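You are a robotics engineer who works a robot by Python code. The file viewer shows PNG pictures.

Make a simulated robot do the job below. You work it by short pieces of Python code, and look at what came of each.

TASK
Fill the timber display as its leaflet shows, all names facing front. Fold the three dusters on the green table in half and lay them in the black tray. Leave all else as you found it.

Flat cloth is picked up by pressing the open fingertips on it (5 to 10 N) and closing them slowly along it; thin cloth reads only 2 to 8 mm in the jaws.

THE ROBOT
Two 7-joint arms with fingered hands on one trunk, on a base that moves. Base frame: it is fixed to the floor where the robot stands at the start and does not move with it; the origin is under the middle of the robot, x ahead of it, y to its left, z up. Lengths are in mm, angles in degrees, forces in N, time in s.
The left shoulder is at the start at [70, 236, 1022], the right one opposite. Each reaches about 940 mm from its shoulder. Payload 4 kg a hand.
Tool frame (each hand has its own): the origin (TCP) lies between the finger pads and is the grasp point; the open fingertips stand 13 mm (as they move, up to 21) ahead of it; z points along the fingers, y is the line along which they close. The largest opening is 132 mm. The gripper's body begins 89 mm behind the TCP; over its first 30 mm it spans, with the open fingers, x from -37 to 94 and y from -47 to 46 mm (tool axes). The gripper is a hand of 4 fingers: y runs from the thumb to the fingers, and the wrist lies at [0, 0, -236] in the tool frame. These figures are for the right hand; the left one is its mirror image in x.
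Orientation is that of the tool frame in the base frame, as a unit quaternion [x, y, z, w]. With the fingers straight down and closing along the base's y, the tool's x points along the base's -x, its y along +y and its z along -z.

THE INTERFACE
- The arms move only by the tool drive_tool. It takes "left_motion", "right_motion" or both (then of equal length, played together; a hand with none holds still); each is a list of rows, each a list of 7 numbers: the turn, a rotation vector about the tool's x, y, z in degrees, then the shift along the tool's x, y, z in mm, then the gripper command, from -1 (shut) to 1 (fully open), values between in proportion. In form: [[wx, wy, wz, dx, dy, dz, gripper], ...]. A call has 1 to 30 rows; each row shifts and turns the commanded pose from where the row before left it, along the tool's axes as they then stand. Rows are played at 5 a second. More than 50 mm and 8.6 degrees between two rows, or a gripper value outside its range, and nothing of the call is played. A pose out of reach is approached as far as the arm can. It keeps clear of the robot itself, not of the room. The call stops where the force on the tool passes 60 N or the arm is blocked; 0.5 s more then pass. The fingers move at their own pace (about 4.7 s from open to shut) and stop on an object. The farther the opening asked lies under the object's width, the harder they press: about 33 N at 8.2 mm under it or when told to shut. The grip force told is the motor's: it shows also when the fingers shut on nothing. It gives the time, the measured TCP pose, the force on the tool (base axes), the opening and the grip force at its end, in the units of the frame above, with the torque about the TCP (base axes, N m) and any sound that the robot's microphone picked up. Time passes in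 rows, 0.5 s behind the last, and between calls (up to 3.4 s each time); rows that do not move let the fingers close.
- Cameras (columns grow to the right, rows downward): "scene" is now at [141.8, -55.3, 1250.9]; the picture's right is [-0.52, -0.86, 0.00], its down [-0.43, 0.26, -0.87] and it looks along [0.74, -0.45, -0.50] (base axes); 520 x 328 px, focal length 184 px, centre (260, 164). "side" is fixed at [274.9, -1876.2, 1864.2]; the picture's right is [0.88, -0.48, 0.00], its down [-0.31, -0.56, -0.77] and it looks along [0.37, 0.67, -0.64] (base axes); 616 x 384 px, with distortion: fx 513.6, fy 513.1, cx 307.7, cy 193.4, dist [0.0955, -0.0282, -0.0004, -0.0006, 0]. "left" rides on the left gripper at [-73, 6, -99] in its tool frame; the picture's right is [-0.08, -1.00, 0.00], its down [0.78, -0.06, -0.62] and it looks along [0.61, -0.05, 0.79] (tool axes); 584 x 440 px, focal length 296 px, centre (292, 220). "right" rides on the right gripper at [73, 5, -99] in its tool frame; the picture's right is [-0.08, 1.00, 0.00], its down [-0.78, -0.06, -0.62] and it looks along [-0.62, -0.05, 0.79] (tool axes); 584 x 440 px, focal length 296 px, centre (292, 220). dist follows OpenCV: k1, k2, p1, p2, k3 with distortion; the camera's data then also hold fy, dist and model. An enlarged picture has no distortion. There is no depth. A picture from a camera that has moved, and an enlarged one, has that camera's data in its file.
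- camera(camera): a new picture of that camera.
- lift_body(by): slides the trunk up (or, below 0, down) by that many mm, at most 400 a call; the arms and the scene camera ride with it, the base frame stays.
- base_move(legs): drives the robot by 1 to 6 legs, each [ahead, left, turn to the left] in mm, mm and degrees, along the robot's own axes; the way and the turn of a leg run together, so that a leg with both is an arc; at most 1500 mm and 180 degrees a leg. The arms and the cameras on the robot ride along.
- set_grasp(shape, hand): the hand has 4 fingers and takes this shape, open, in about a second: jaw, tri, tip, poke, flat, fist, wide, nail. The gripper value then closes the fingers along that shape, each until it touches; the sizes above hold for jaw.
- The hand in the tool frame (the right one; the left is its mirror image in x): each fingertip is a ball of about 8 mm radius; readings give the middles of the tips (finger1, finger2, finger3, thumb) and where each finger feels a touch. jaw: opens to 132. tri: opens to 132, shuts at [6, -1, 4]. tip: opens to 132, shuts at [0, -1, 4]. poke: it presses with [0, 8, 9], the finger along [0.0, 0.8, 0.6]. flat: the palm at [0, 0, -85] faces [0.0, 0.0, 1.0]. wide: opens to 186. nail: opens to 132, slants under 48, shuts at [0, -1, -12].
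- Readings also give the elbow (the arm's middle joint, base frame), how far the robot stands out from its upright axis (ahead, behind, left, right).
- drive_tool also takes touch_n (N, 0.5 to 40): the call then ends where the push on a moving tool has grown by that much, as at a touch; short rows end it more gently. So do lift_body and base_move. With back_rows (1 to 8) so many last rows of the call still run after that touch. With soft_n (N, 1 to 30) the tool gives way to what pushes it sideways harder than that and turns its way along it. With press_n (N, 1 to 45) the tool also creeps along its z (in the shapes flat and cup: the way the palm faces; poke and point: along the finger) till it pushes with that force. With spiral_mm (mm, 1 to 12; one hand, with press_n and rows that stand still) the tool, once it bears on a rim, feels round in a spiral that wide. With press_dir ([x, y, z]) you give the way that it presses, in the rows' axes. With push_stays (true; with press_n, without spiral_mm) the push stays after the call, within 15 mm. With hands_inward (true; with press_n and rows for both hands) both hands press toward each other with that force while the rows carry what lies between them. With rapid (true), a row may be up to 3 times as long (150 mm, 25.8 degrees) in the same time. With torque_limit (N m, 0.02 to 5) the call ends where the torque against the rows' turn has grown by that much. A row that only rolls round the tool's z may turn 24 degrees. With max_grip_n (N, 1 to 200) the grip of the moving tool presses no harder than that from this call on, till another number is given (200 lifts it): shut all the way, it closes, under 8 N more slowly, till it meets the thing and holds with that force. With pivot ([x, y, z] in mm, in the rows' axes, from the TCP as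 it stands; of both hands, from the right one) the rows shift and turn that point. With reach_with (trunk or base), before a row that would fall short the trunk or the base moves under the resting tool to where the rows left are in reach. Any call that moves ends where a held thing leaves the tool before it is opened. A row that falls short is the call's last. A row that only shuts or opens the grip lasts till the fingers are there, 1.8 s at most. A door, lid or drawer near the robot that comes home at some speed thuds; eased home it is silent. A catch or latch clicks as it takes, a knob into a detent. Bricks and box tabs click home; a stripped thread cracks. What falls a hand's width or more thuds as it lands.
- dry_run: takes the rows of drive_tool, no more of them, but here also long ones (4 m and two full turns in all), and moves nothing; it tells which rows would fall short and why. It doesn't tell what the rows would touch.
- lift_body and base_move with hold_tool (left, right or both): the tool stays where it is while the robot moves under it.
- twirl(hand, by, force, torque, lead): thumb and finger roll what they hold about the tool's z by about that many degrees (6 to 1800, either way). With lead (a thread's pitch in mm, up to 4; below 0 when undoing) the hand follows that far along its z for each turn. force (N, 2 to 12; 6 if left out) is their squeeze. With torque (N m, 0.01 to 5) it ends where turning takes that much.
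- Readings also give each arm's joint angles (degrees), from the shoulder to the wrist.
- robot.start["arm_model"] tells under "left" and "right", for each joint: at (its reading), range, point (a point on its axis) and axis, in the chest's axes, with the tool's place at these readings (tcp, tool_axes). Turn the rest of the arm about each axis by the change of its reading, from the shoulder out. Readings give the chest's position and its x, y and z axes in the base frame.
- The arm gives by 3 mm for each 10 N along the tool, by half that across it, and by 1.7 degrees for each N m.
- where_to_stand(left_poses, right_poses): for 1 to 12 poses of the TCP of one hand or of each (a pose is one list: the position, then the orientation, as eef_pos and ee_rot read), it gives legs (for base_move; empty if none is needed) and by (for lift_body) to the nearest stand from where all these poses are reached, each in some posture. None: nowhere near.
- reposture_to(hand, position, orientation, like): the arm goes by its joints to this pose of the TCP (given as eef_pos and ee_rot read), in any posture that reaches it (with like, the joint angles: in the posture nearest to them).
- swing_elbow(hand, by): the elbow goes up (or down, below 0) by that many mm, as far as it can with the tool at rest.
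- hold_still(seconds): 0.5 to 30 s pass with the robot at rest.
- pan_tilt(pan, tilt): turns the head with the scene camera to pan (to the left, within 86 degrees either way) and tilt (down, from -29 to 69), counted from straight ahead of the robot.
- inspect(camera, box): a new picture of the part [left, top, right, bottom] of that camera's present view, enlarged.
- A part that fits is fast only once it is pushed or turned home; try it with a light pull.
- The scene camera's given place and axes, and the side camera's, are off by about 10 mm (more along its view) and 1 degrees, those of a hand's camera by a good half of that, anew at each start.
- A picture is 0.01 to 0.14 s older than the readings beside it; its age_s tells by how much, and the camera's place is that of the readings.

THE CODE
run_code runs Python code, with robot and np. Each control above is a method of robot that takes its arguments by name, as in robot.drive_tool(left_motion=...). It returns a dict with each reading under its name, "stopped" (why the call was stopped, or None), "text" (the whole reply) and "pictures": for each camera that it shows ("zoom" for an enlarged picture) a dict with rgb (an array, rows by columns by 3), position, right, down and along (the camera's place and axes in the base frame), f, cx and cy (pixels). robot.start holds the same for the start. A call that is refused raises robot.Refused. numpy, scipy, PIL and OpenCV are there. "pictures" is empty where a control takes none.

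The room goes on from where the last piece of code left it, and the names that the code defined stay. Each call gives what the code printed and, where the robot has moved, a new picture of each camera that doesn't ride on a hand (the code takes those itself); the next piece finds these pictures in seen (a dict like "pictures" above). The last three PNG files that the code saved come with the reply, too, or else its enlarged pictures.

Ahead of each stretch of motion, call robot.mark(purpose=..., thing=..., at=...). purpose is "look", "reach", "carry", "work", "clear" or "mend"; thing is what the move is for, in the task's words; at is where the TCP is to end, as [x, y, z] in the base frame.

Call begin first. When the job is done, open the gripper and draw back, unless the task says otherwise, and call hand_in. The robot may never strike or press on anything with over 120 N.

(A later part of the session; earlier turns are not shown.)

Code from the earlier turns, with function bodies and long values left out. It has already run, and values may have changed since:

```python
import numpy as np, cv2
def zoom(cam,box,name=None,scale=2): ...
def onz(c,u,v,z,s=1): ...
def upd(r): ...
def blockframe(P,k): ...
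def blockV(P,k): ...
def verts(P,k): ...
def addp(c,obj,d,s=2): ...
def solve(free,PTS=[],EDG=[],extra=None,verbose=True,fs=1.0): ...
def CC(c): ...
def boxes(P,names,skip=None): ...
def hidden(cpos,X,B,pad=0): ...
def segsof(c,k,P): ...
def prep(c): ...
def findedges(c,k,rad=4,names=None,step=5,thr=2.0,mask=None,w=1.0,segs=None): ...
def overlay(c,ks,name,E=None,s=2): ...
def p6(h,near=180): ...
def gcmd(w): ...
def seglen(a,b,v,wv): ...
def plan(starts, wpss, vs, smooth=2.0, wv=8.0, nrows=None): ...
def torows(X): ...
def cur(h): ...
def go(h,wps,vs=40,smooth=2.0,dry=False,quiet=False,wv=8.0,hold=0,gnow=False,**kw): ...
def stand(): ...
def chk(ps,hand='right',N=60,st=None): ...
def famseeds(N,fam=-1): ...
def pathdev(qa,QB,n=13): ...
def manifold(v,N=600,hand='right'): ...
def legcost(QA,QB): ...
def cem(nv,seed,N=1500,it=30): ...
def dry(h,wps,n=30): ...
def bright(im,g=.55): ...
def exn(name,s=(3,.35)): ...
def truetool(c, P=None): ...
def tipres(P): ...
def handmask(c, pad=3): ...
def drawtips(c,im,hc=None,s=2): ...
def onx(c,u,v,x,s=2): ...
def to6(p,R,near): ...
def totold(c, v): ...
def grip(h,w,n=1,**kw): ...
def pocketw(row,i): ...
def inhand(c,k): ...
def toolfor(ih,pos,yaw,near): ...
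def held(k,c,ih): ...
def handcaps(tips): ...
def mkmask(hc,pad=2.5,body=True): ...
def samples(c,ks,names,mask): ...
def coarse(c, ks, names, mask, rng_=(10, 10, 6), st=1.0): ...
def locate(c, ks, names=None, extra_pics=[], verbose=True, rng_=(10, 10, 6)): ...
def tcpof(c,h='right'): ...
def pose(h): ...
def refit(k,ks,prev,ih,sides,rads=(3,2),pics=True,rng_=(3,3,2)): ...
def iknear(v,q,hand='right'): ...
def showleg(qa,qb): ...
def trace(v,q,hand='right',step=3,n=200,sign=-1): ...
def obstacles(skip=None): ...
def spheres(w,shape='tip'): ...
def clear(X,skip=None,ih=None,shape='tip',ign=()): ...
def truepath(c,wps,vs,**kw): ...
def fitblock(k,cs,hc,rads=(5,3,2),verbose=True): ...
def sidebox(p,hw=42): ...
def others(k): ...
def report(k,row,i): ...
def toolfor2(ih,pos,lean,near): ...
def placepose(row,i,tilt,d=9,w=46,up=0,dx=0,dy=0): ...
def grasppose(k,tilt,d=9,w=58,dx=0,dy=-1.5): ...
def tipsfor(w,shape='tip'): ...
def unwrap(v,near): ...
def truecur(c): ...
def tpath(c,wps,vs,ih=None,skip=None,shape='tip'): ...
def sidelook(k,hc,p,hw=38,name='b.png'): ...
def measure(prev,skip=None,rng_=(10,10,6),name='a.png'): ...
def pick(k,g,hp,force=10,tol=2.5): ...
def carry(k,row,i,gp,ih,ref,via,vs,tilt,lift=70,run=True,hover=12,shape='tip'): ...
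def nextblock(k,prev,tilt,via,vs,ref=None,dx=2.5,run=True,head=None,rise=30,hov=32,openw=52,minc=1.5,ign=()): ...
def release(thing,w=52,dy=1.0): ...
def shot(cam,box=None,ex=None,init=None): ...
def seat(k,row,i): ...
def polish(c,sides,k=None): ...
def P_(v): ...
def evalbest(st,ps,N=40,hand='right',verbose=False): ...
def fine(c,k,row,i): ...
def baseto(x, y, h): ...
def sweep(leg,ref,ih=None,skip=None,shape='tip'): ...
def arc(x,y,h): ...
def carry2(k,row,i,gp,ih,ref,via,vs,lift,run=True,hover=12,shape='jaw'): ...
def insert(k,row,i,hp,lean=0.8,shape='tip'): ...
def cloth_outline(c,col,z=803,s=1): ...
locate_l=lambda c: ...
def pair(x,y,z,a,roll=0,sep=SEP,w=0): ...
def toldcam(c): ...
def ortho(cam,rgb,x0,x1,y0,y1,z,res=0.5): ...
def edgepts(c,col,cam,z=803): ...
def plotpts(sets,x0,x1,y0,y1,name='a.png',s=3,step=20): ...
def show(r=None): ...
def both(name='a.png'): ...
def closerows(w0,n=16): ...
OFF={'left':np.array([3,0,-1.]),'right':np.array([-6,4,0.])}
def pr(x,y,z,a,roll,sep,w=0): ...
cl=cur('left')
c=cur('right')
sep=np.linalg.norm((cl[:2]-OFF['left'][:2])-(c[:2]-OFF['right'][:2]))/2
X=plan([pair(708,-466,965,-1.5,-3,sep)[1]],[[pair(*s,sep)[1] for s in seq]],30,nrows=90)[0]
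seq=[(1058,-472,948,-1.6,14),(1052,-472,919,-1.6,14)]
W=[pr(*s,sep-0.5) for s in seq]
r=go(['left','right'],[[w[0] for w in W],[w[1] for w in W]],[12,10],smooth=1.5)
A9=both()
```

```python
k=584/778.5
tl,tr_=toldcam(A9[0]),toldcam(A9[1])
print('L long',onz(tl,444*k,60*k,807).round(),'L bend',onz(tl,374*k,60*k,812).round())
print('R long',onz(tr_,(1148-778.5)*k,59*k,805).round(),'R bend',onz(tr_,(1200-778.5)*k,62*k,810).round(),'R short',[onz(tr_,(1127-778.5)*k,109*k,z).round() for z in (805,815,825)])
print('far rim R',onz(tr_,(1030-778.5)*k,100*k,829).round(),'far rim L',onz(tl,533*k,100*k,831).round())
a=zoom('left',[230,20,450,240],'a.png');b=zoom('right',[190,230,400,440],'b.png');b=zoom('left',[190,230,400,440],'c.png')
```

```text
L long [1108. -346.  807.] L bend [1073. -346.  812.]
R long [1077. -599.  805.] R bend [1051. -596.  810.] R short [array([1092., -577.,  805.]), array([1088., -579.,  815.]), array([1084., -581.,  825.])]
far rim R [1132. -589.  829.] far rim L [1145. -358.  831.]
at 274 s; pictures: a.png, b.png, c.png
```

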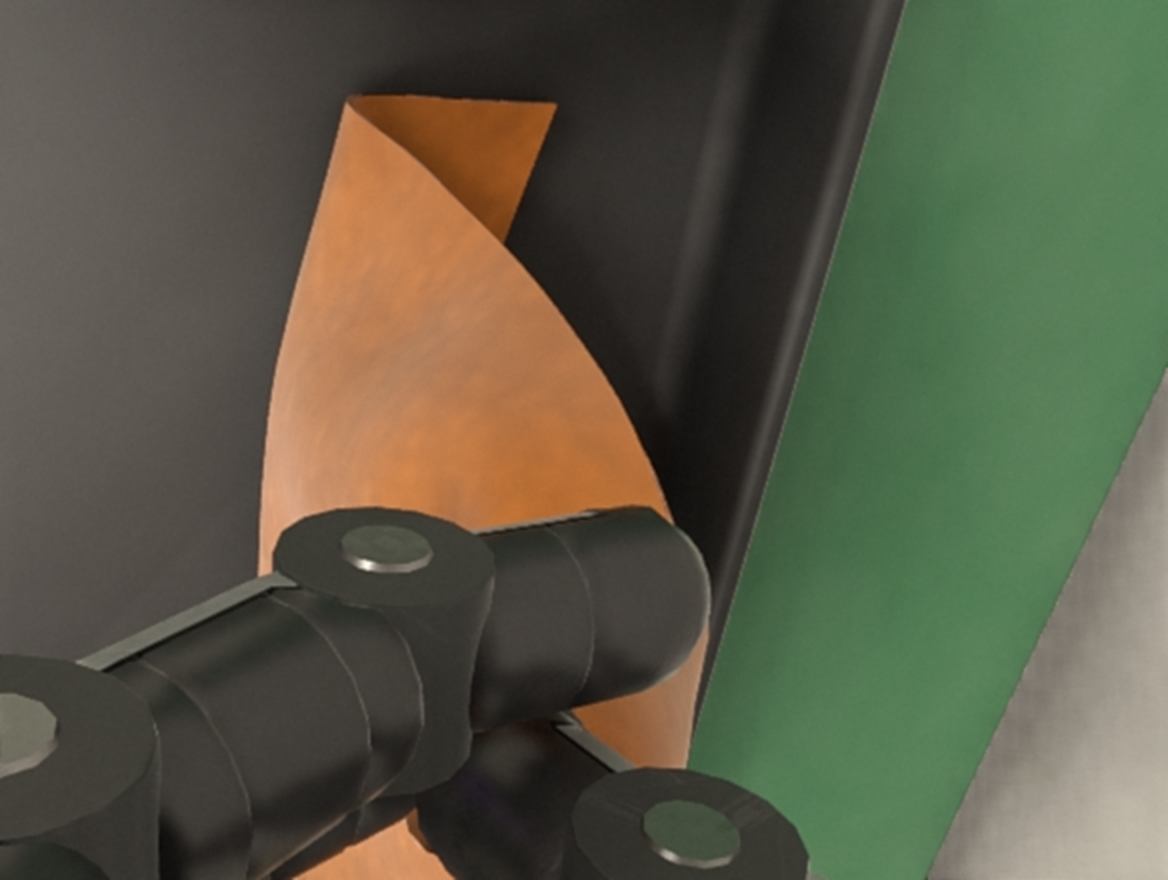

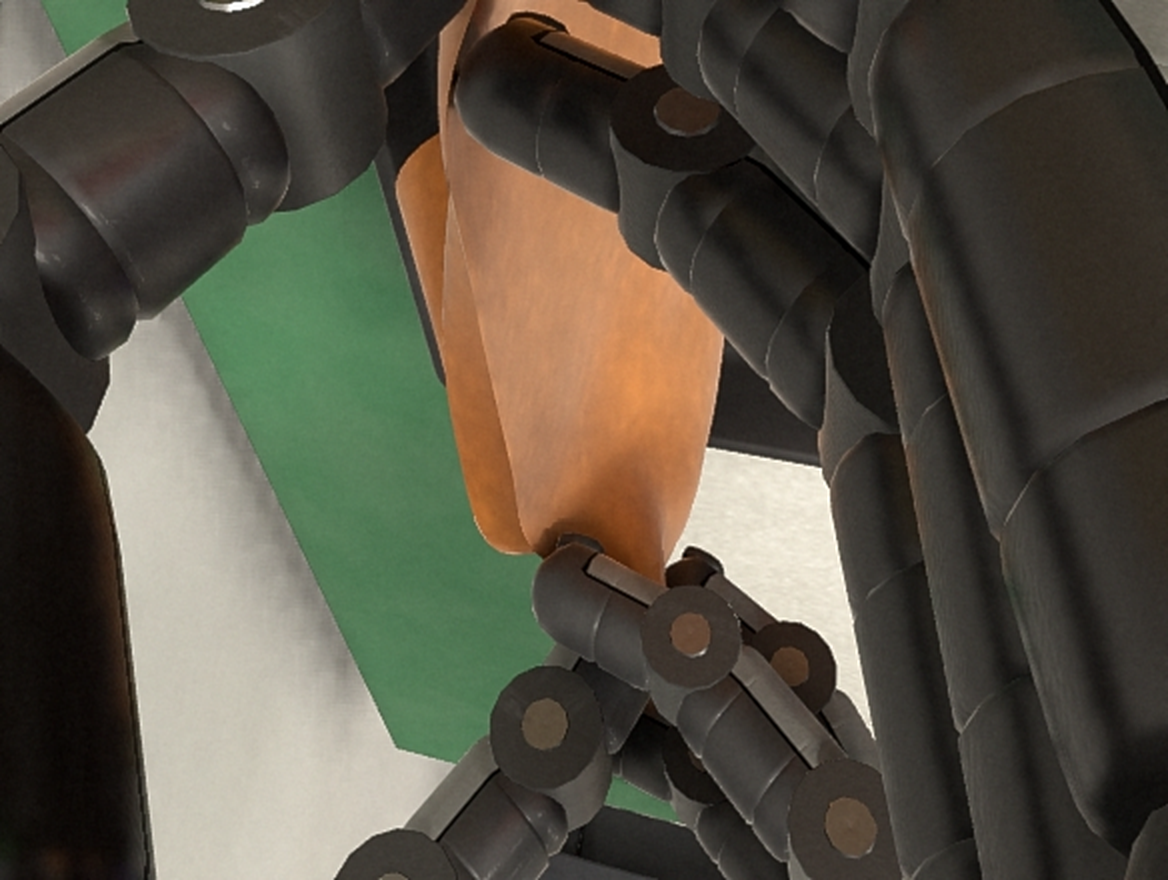

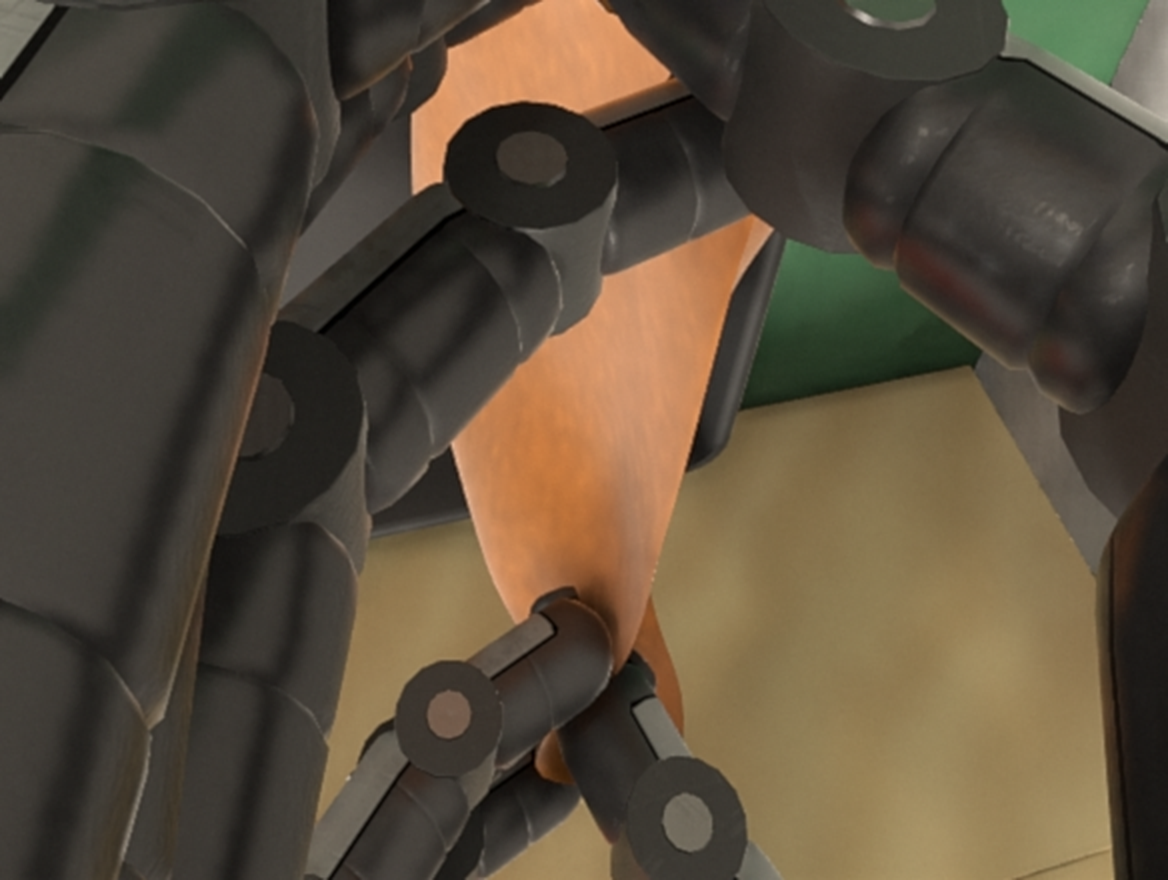

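```python
seq=[(1026,-472,880,-1.6,18),(996,-471,846,-1.6,23)]
W=[pr(*s,sep-0.3) for s in seq]
r=go(['left','right'],[[w[0] for w in W],[w[1] for w in W]],[12,12],smooth=1.5)
show(r);A9=both();z=zoom('side',[230,80,350,155],'b.png');z=zoom('scene',[110,140,230,240],'c.png')
```

```text
left t 276.5 rows 10 stop: None | at [1001.2 -389.3  844.7  268.2   -0.3   23. ] err [-0.1 -0.3 -0.3 -0.2 -0.3  0. ] F [0.1, -1.5, 0.4] w 0.0 gf 30.2 q [  71.    1. -126.   64.  -40.  -24.  -26.]
right t 276.5 rows 10 stop: None | at [ 987.8 -549.6  846.   268.8   -0.2   23. ] err [ 0.1 -0.6  0.   0.4 -0.2  0. ] F [-0.2, 2.0, -0.1] w 3.8 gf 15.5 q [  69.   25. -119.   80.  -35.  -32.  -40.]
left t 276.5 [1001.2 -389.3  844.7  268.2   -0.3   23.     0. ] F [0.1, -1.5, 0.4] M [-0.05, 0.06, -0.07] w 0.0 gf 30.2 tips [[-22.9, -13.5, -2.4], [-0.1, 5.4, 6.4], [23.5, -12.6, -1.6], [0.1, -7.4, 0.5]] q [  71.    1. -126.   64.  -40.  -24.  -26.]
right t 276.5 [ 987.8 -549.6  846.   268.8   -0.2   23.     0. ] F [-0.2, 2.0, -0.1] M [-0.03, -0.05, 0.02] w 3.8 gf 15.5 tips [[23.2, -7.4, 1.6], [0.8, -0.6, 5.3], [-22.6, -6.5, 2.1], [-0.1, -16.9, 1.9]] q [  69.   25. -119.   80.  -35.  -32.  -40.]
stopped None []
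at 277 s; pictures: scene, side, a.png, b.png, c.png
```

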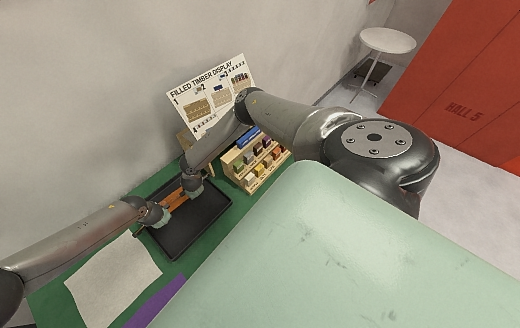

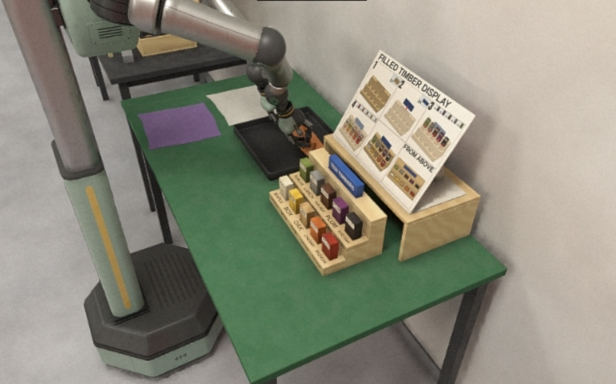

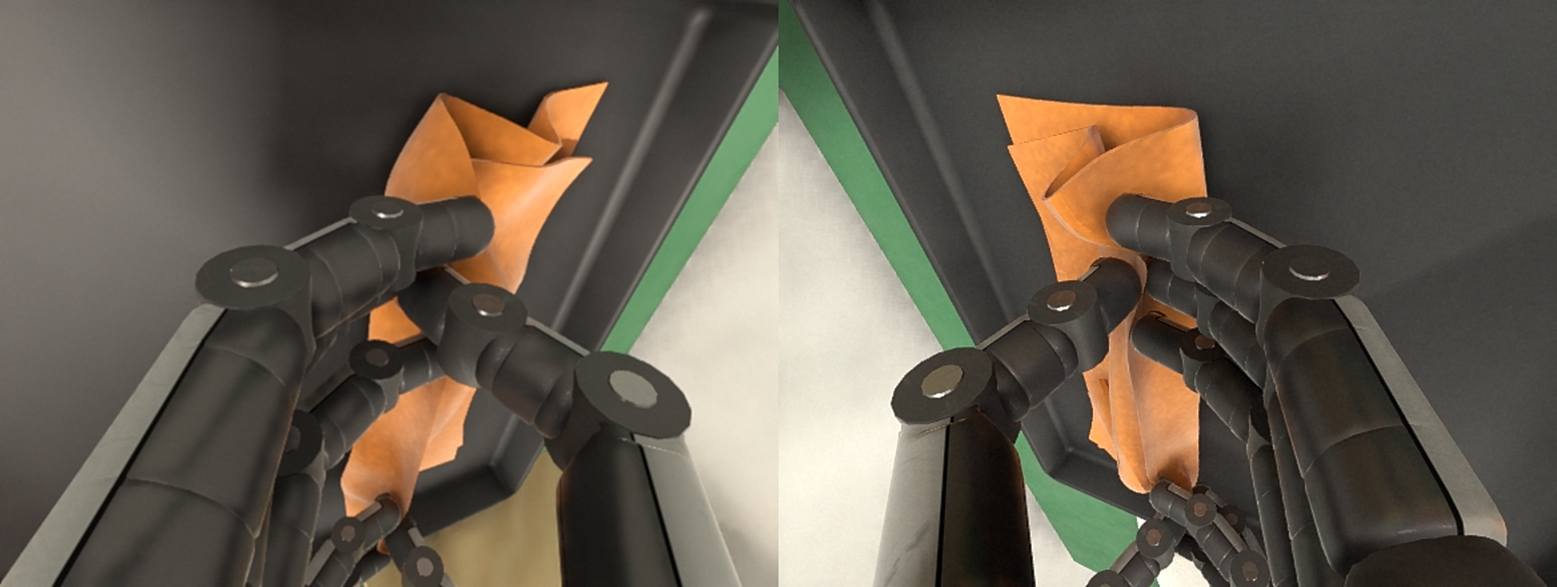

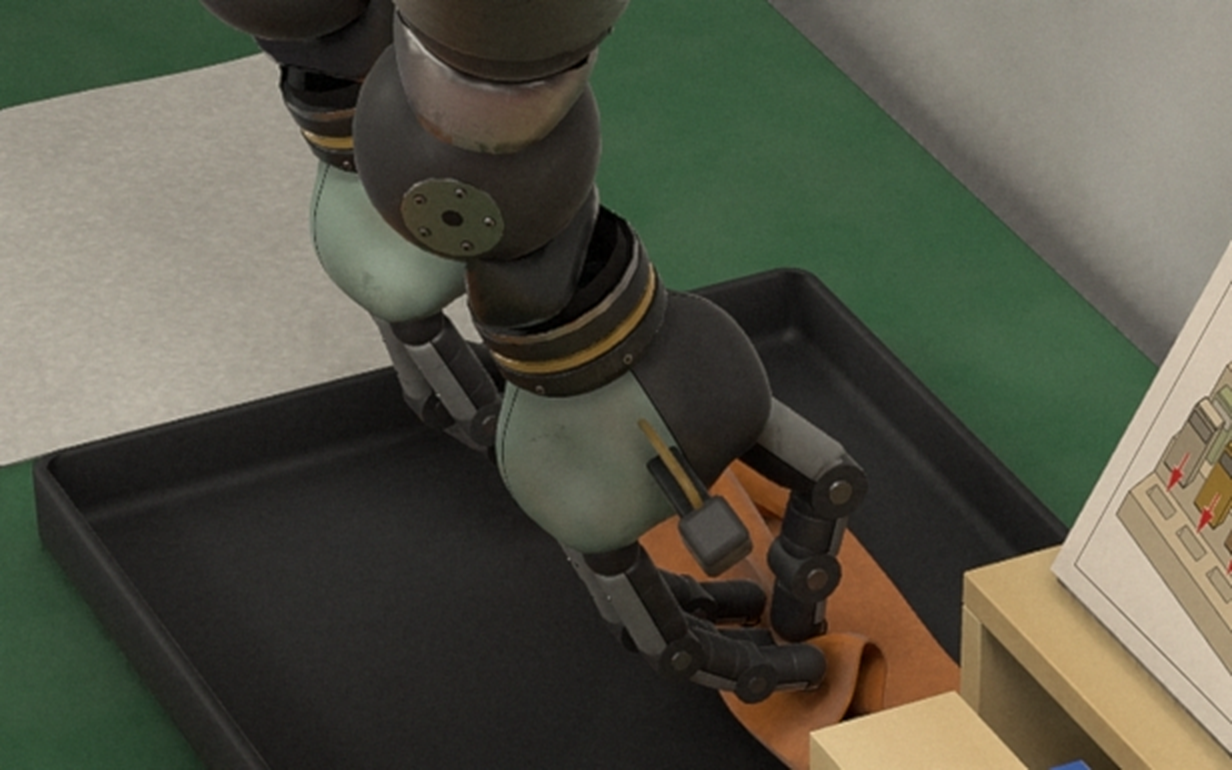

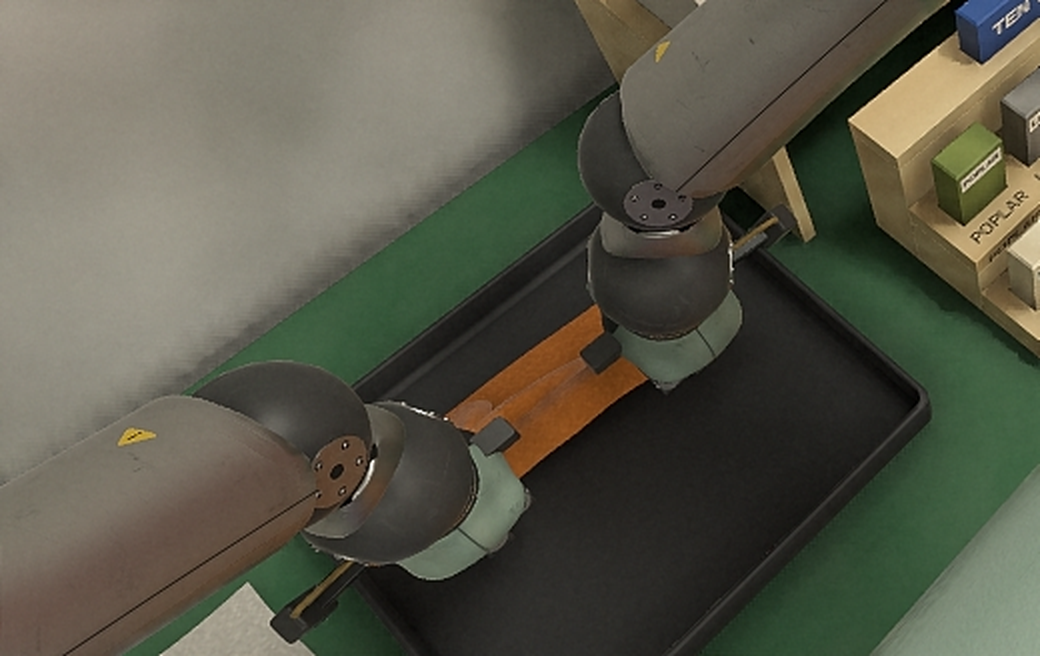

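```python
tl,tr_=toldcam(A9[0]),toldcam(A9[1])
print('L long',onz(tl,607*k,82*k,807).round(),'L short',onz(tl,592*k,158*k,812).round(),'L belly',onz(tl,442*k,94*k,815).round())
print('R long',onz(tr_,(997-778.5)*k,95*k,805).round(),'R short',onz(tr_,(1008-778.5)*k,146*k,808).round(),'R belly',onz(tr_,(1197-778.5)*k,110*k,812).round())
a=zoom('left',[260,40,480,240],'a.png');b=zoom('right',[130,40,350,240],'b.png');b=zoom('right',[190,230,400,440],'c.png')
```

```text
L long [1104. -346.  807.] L short [1105. -373.  812.] L belly [1028. -345.  815.]
R long [1074. -597.  805.] R short [1074. -578.  808.] R belly [ 987. -593.  812.]
at 277 s; pictures: a.png, b.png, c.png
```

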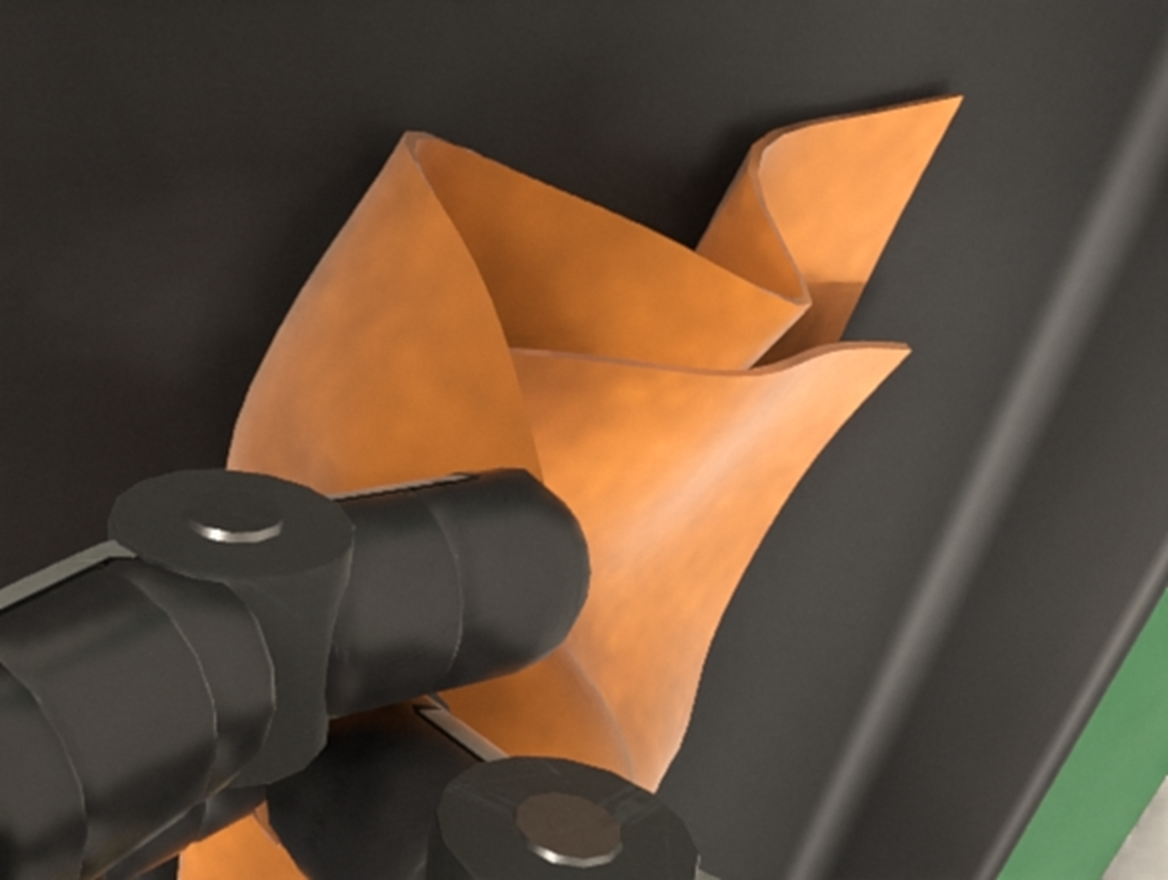

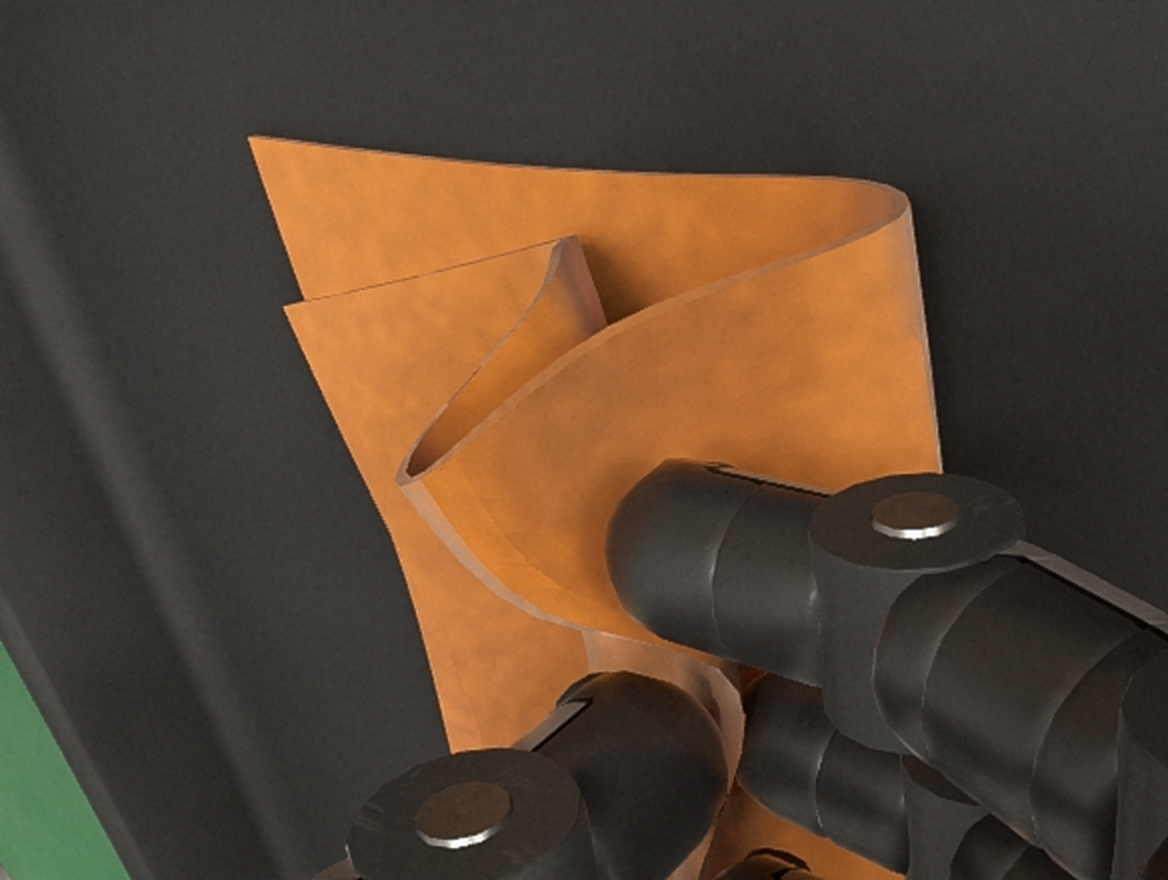

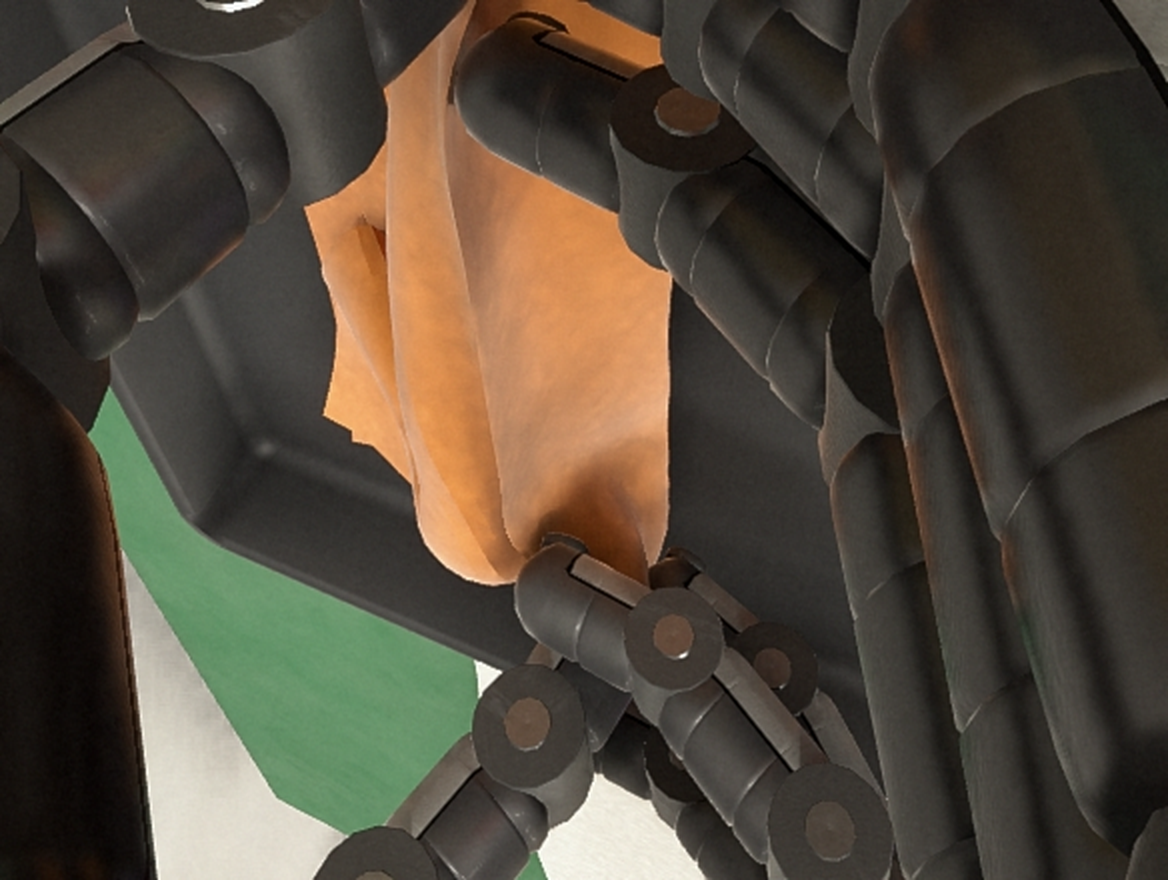

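```python
r=upd(robot.drive_tool(left_motion=[[0,0,0,0,0,0,-1]]*3,right_motion=[[0,0,0,0,0,0,-1]]*3,max_grip_n=4))
show(r);A10=both()
```

```text
left t 277.7 [1001.5 -388.7  845.   268.4   -0.3   23.     0. ] F [0.1, 0.1, 0.2] M [-0.01, 0.01, -0.01] w 0.0 gf 4.2 tips [[-23.0, -3.6, 4.0], [0.1, 6.2, 7.9], [22.5, -3.5, 2.4], [-0.5, -9.8, 2.1]] q [  71.    1. -126.   64.  -40.  -24.  -25.]
right t 277.7 [ 987.4 -550.2  846.   268.8   -0.2   23.     0. ] F [-0.4, 0.5, -0.1] M [-0.06, -0.06, -0.02] w 2.6 gf 4.3 tips [[22.6, -3.3, 4.0], [0.8, -0.6, 5.3], [-22.6, -4.0, 5.0], [0.0, -18.7, 2.7]] q [  69.   25. -119.   80.  -35.  -32.  -40.]
stopped None []
at 278 s; pictures: scene, side, a.png
```

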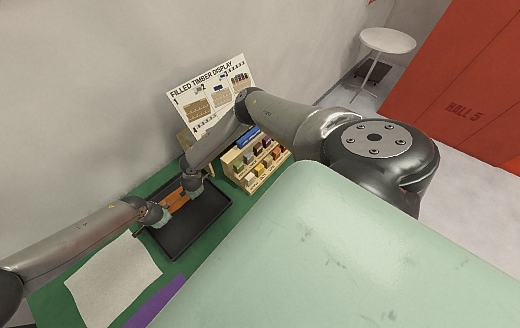

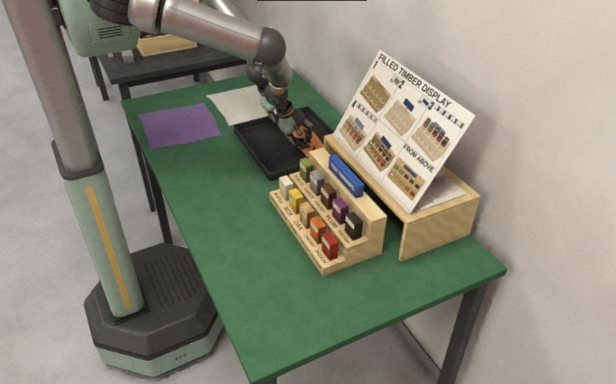

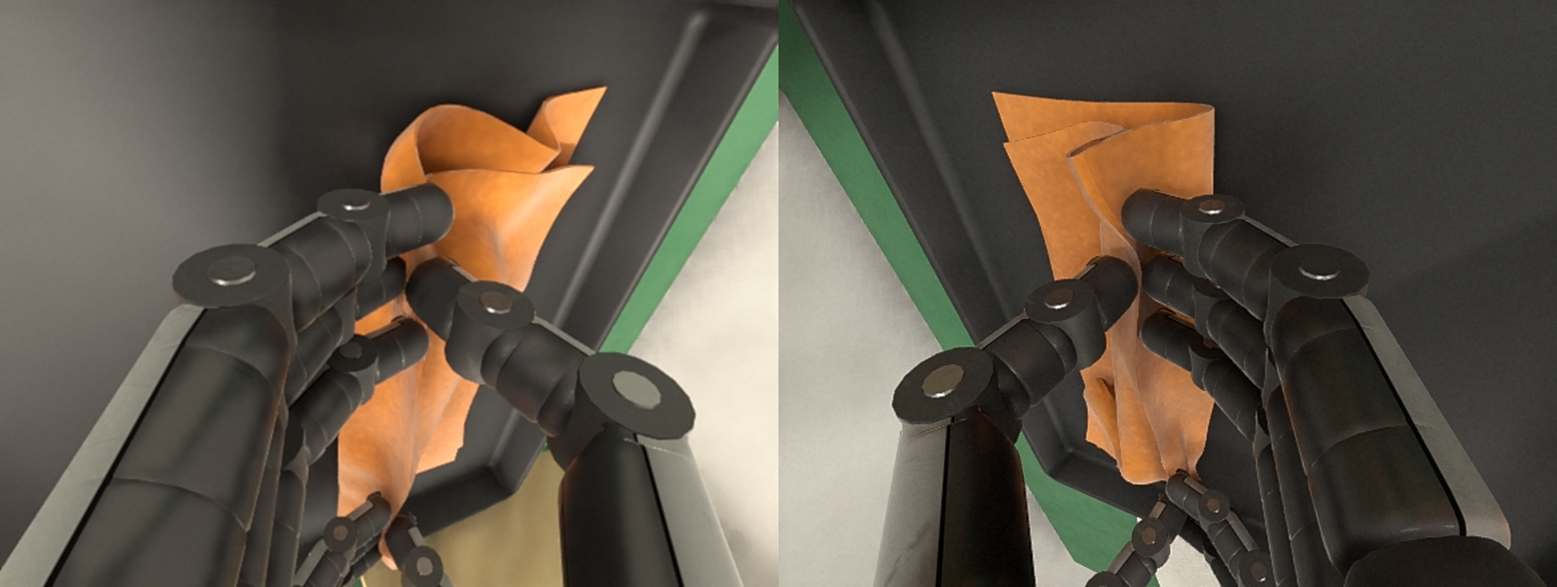

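```python
robot.mark(purpose="mend",thing="orange duster",at=[1045,-550,938])
seq=[(1022,-471,885,-1.6,14),(1056,-472,940,-1.6,6)]
W=[pr(*s,sep-0.3) for s in seq]
r=go(['left','right'],[[w[0] for w in W],[w[1] for w in W]],[14,16],smooth=1.5)
show(r);A9=both();z=zoom('side',[230,80,350,155],'b.png');z=zoom('scene',[110,140,230,240],'c.png')
```

```text
left t 280.1 rows 9 stop: None | at [1062.6 -391.   939.   268.4    0.3    5.8] err [ 1.3 -1.   0.  -0.   0.3 -0.2] F [0.0, 0.1, 0.0] w 0.0 gf 4.3 q [  78.  -10. -121.   35.  -59.   11.  -39.]
right t 280.1 rows 9 stop: None | at [1048.2 -550.   940.2  268.3    0.2    6.2] err [ 0.5 -0.   0.2 -0.1  0.2  0.2] F [-0.6, 0.0, -0.3] w 4.6 gf 4.1 q [  79.   18. -110.   61.  -60.   -3.  -43.]
left t 280.1 [1062.6 -391.2  938.8  268.4    0.3    5.9    0. ] F [0.0, 0.1, 0.0] M [-0.01, -0.01, 0.0] w 0.0 gf 4.3 tips [[-23.1, -1.4, 4.7], [-0.5, 4.6, 7.4], [23.0, -2.2, 4.8], [-0.4, -11.5, 1.9]] q [  78.  -10. -121.   35.  -59.   11.  -39.]
right t 280.1 [1048.1 -550.   940.1  268.4    0.2    6.3    0. ] F [-0.6, 0.0, -0.3] M [0.0, -0.13, 0.01] w 4.6 gf 4.1 tips [[22.6, -3.3, 4.0], [-0.6, -0.6, 5.5], [-22.6, -4.0, 5.0], [-0.5, -19.4, 1.9]] q [  79.   18. -110.   61.  -60.   -3.  -43.]
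stopped None []
at 281 s; pictures: scene, side, a.png, b.png, c.png
```

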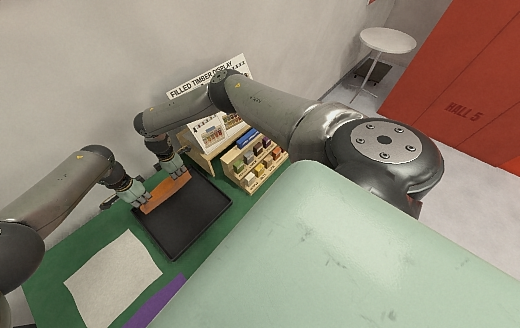

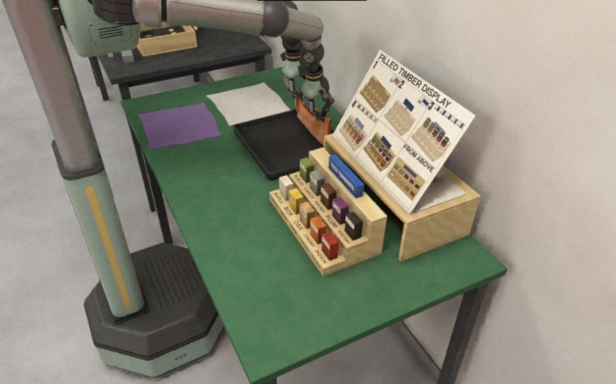

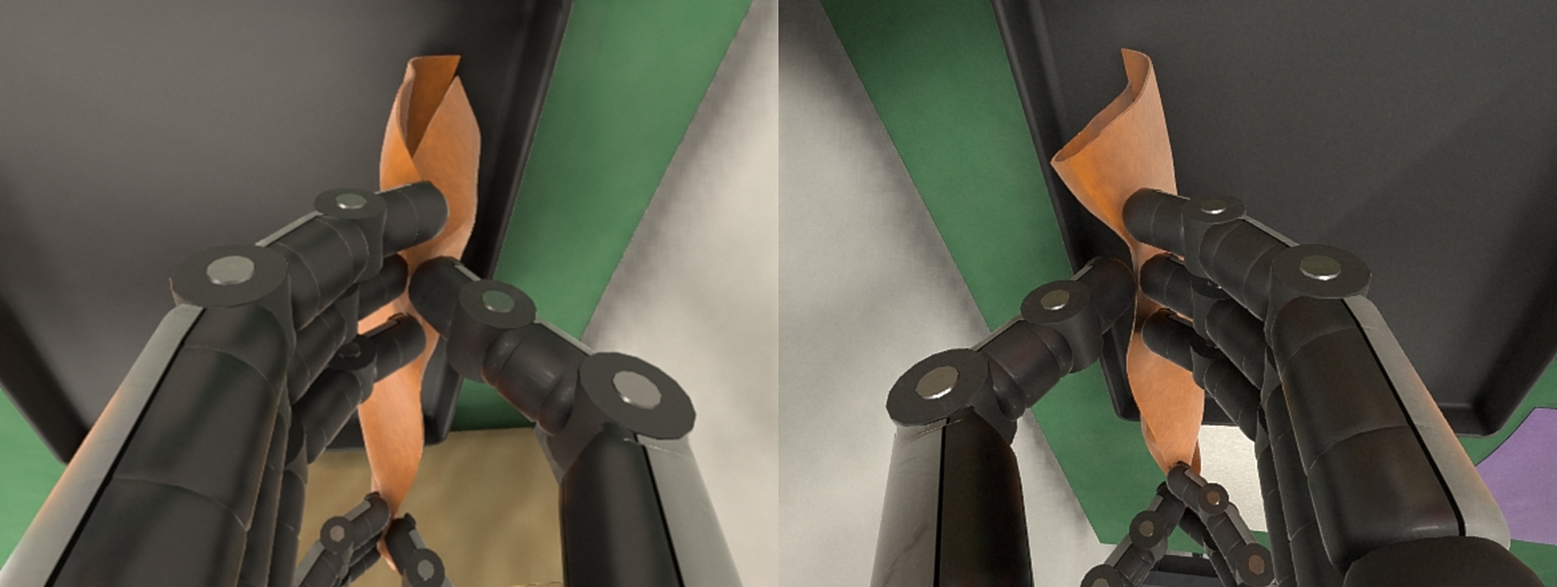

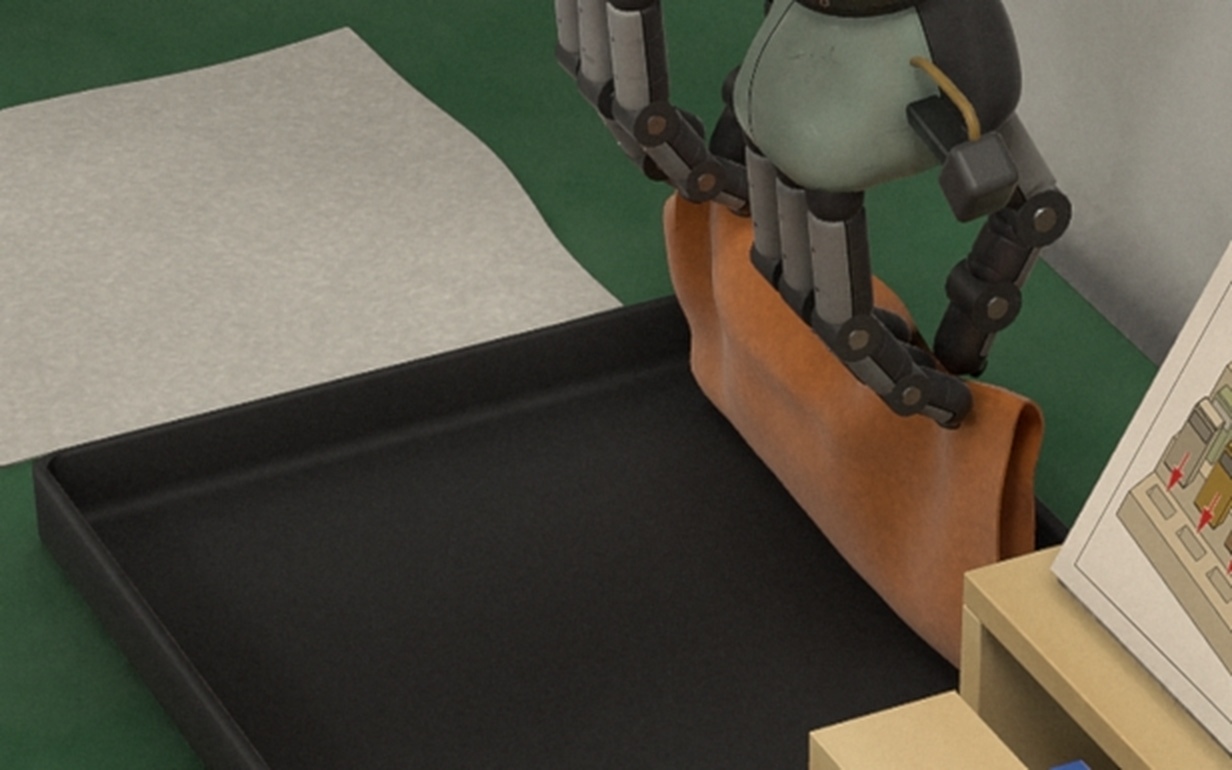

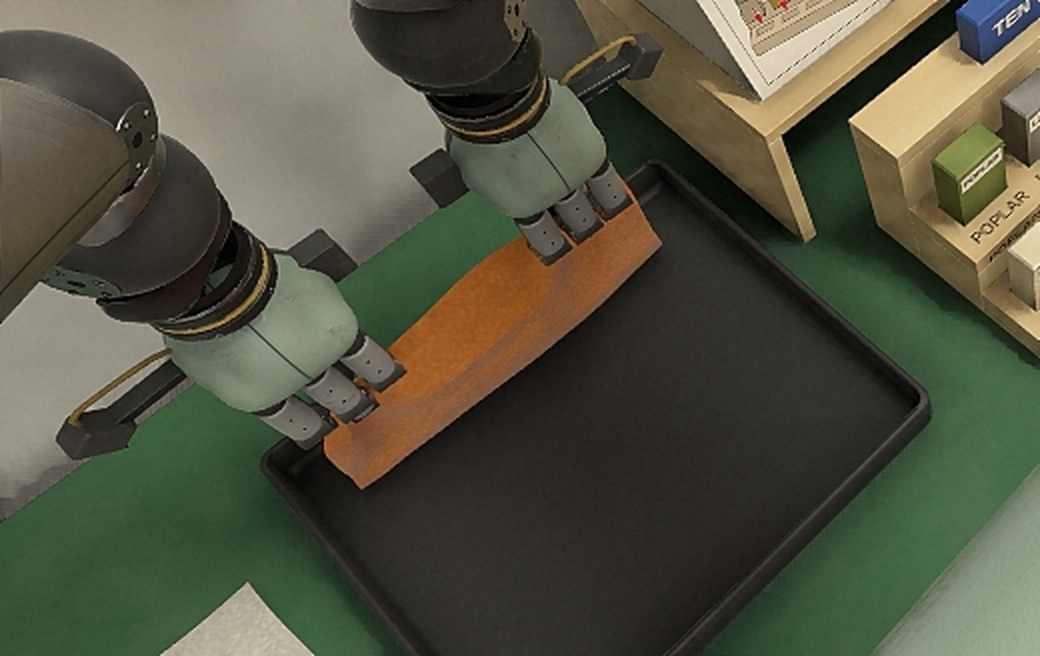

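```python
tl,tr_=toldcam(A9[0]),toldcam(A9[1])
print('L long',onz(tl,460*k,56*k,807).round(),'L short',[onz(tl,458*k,77*k,z).round() for z in (810,820,830)],'R long',onz(tr_,(1122-778.5)*k,48*k,805).round())
robot.mark(purpose="carry",thing="orange duster",at=[970,-548,835])
seq=[(1052,-472,922,-1.6,7),(1014,-471,880,-2,13),(984,-471,842,-2.4,20)]
W=[pr(*s,sep-0.3) for s in seq]
r=go(['left','right'],[[w[0] for w in W],[w[1] for w in W]],[10,13,12],smooth=1.5)
show(r);A9=both();z=zoom('side',[230,80,350,155],'b.png');z=zoom('scene',[110,140,230,240],'c.png')
```

```text
L long [1109. -347.  807.] L short [array([1109., -356.,  810.]), array([1106., -354.,  820.]), array([1104., -353.,  830.])] R long [1081. -601.  805.]
left t 284.0 rows 12 stop: None | at [ 989.3 -388.3  841.   267.9   -0.3   20. ] err [-1.1  0.7 -0.   0.3 -0.3  0. ] F [0.3, 0.2, 0.1] w 0.0 gf 3.6 q [  71.    1. -124.   64.  -42.  -22.  -26.]
right t 284.0 rows 12 stop: None | at [ 973.8 -548.8  842.2  267.6   -0.2   19.6] err [-0.8  0.1  0.2  0.  -0.2 -0.4] F [-0.2, -0.3, 0.3] w 4.6 gf 4.6 q [  69.   25. -118.   80.  -39.  -29.  -37.]
left t 284.0 [ 989.3 -388.3  841.   267.9   -0.3   20.     0. ] F [0.3, 0.2, 0.1] M [-0.03, 0.04, -0.01] w 0.0 gf 3.6 tips [[-23.1, -1.4, 4.7], [-0.5, 4.6, 7.4], [23.0, -2.2, 4.8], [-0.4, -11.5, 1.9]] q [  71.    1. -124.   64.  -42.  -22.  -26.]
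right t 284.0 [ 973.8 -548.8  842.2  267.6   -0.2   19.6    0. ] F [-0.2, -0.3, 0.3] M [0.06, -0.03, 0.03] w 4.6 gf 4.6 tips [[22.6, -3.3, 4.0], [-0.6, -0.6, 5.5], [-22.6, -4.0, 5.0], [-0.5, -19.4, 1.9]] q [  69.   25. -118.   80.  -39.  -29.  -37.]
stopped None []
at 284 s; pictures: scene, side, a.png, b.png, c.png
```

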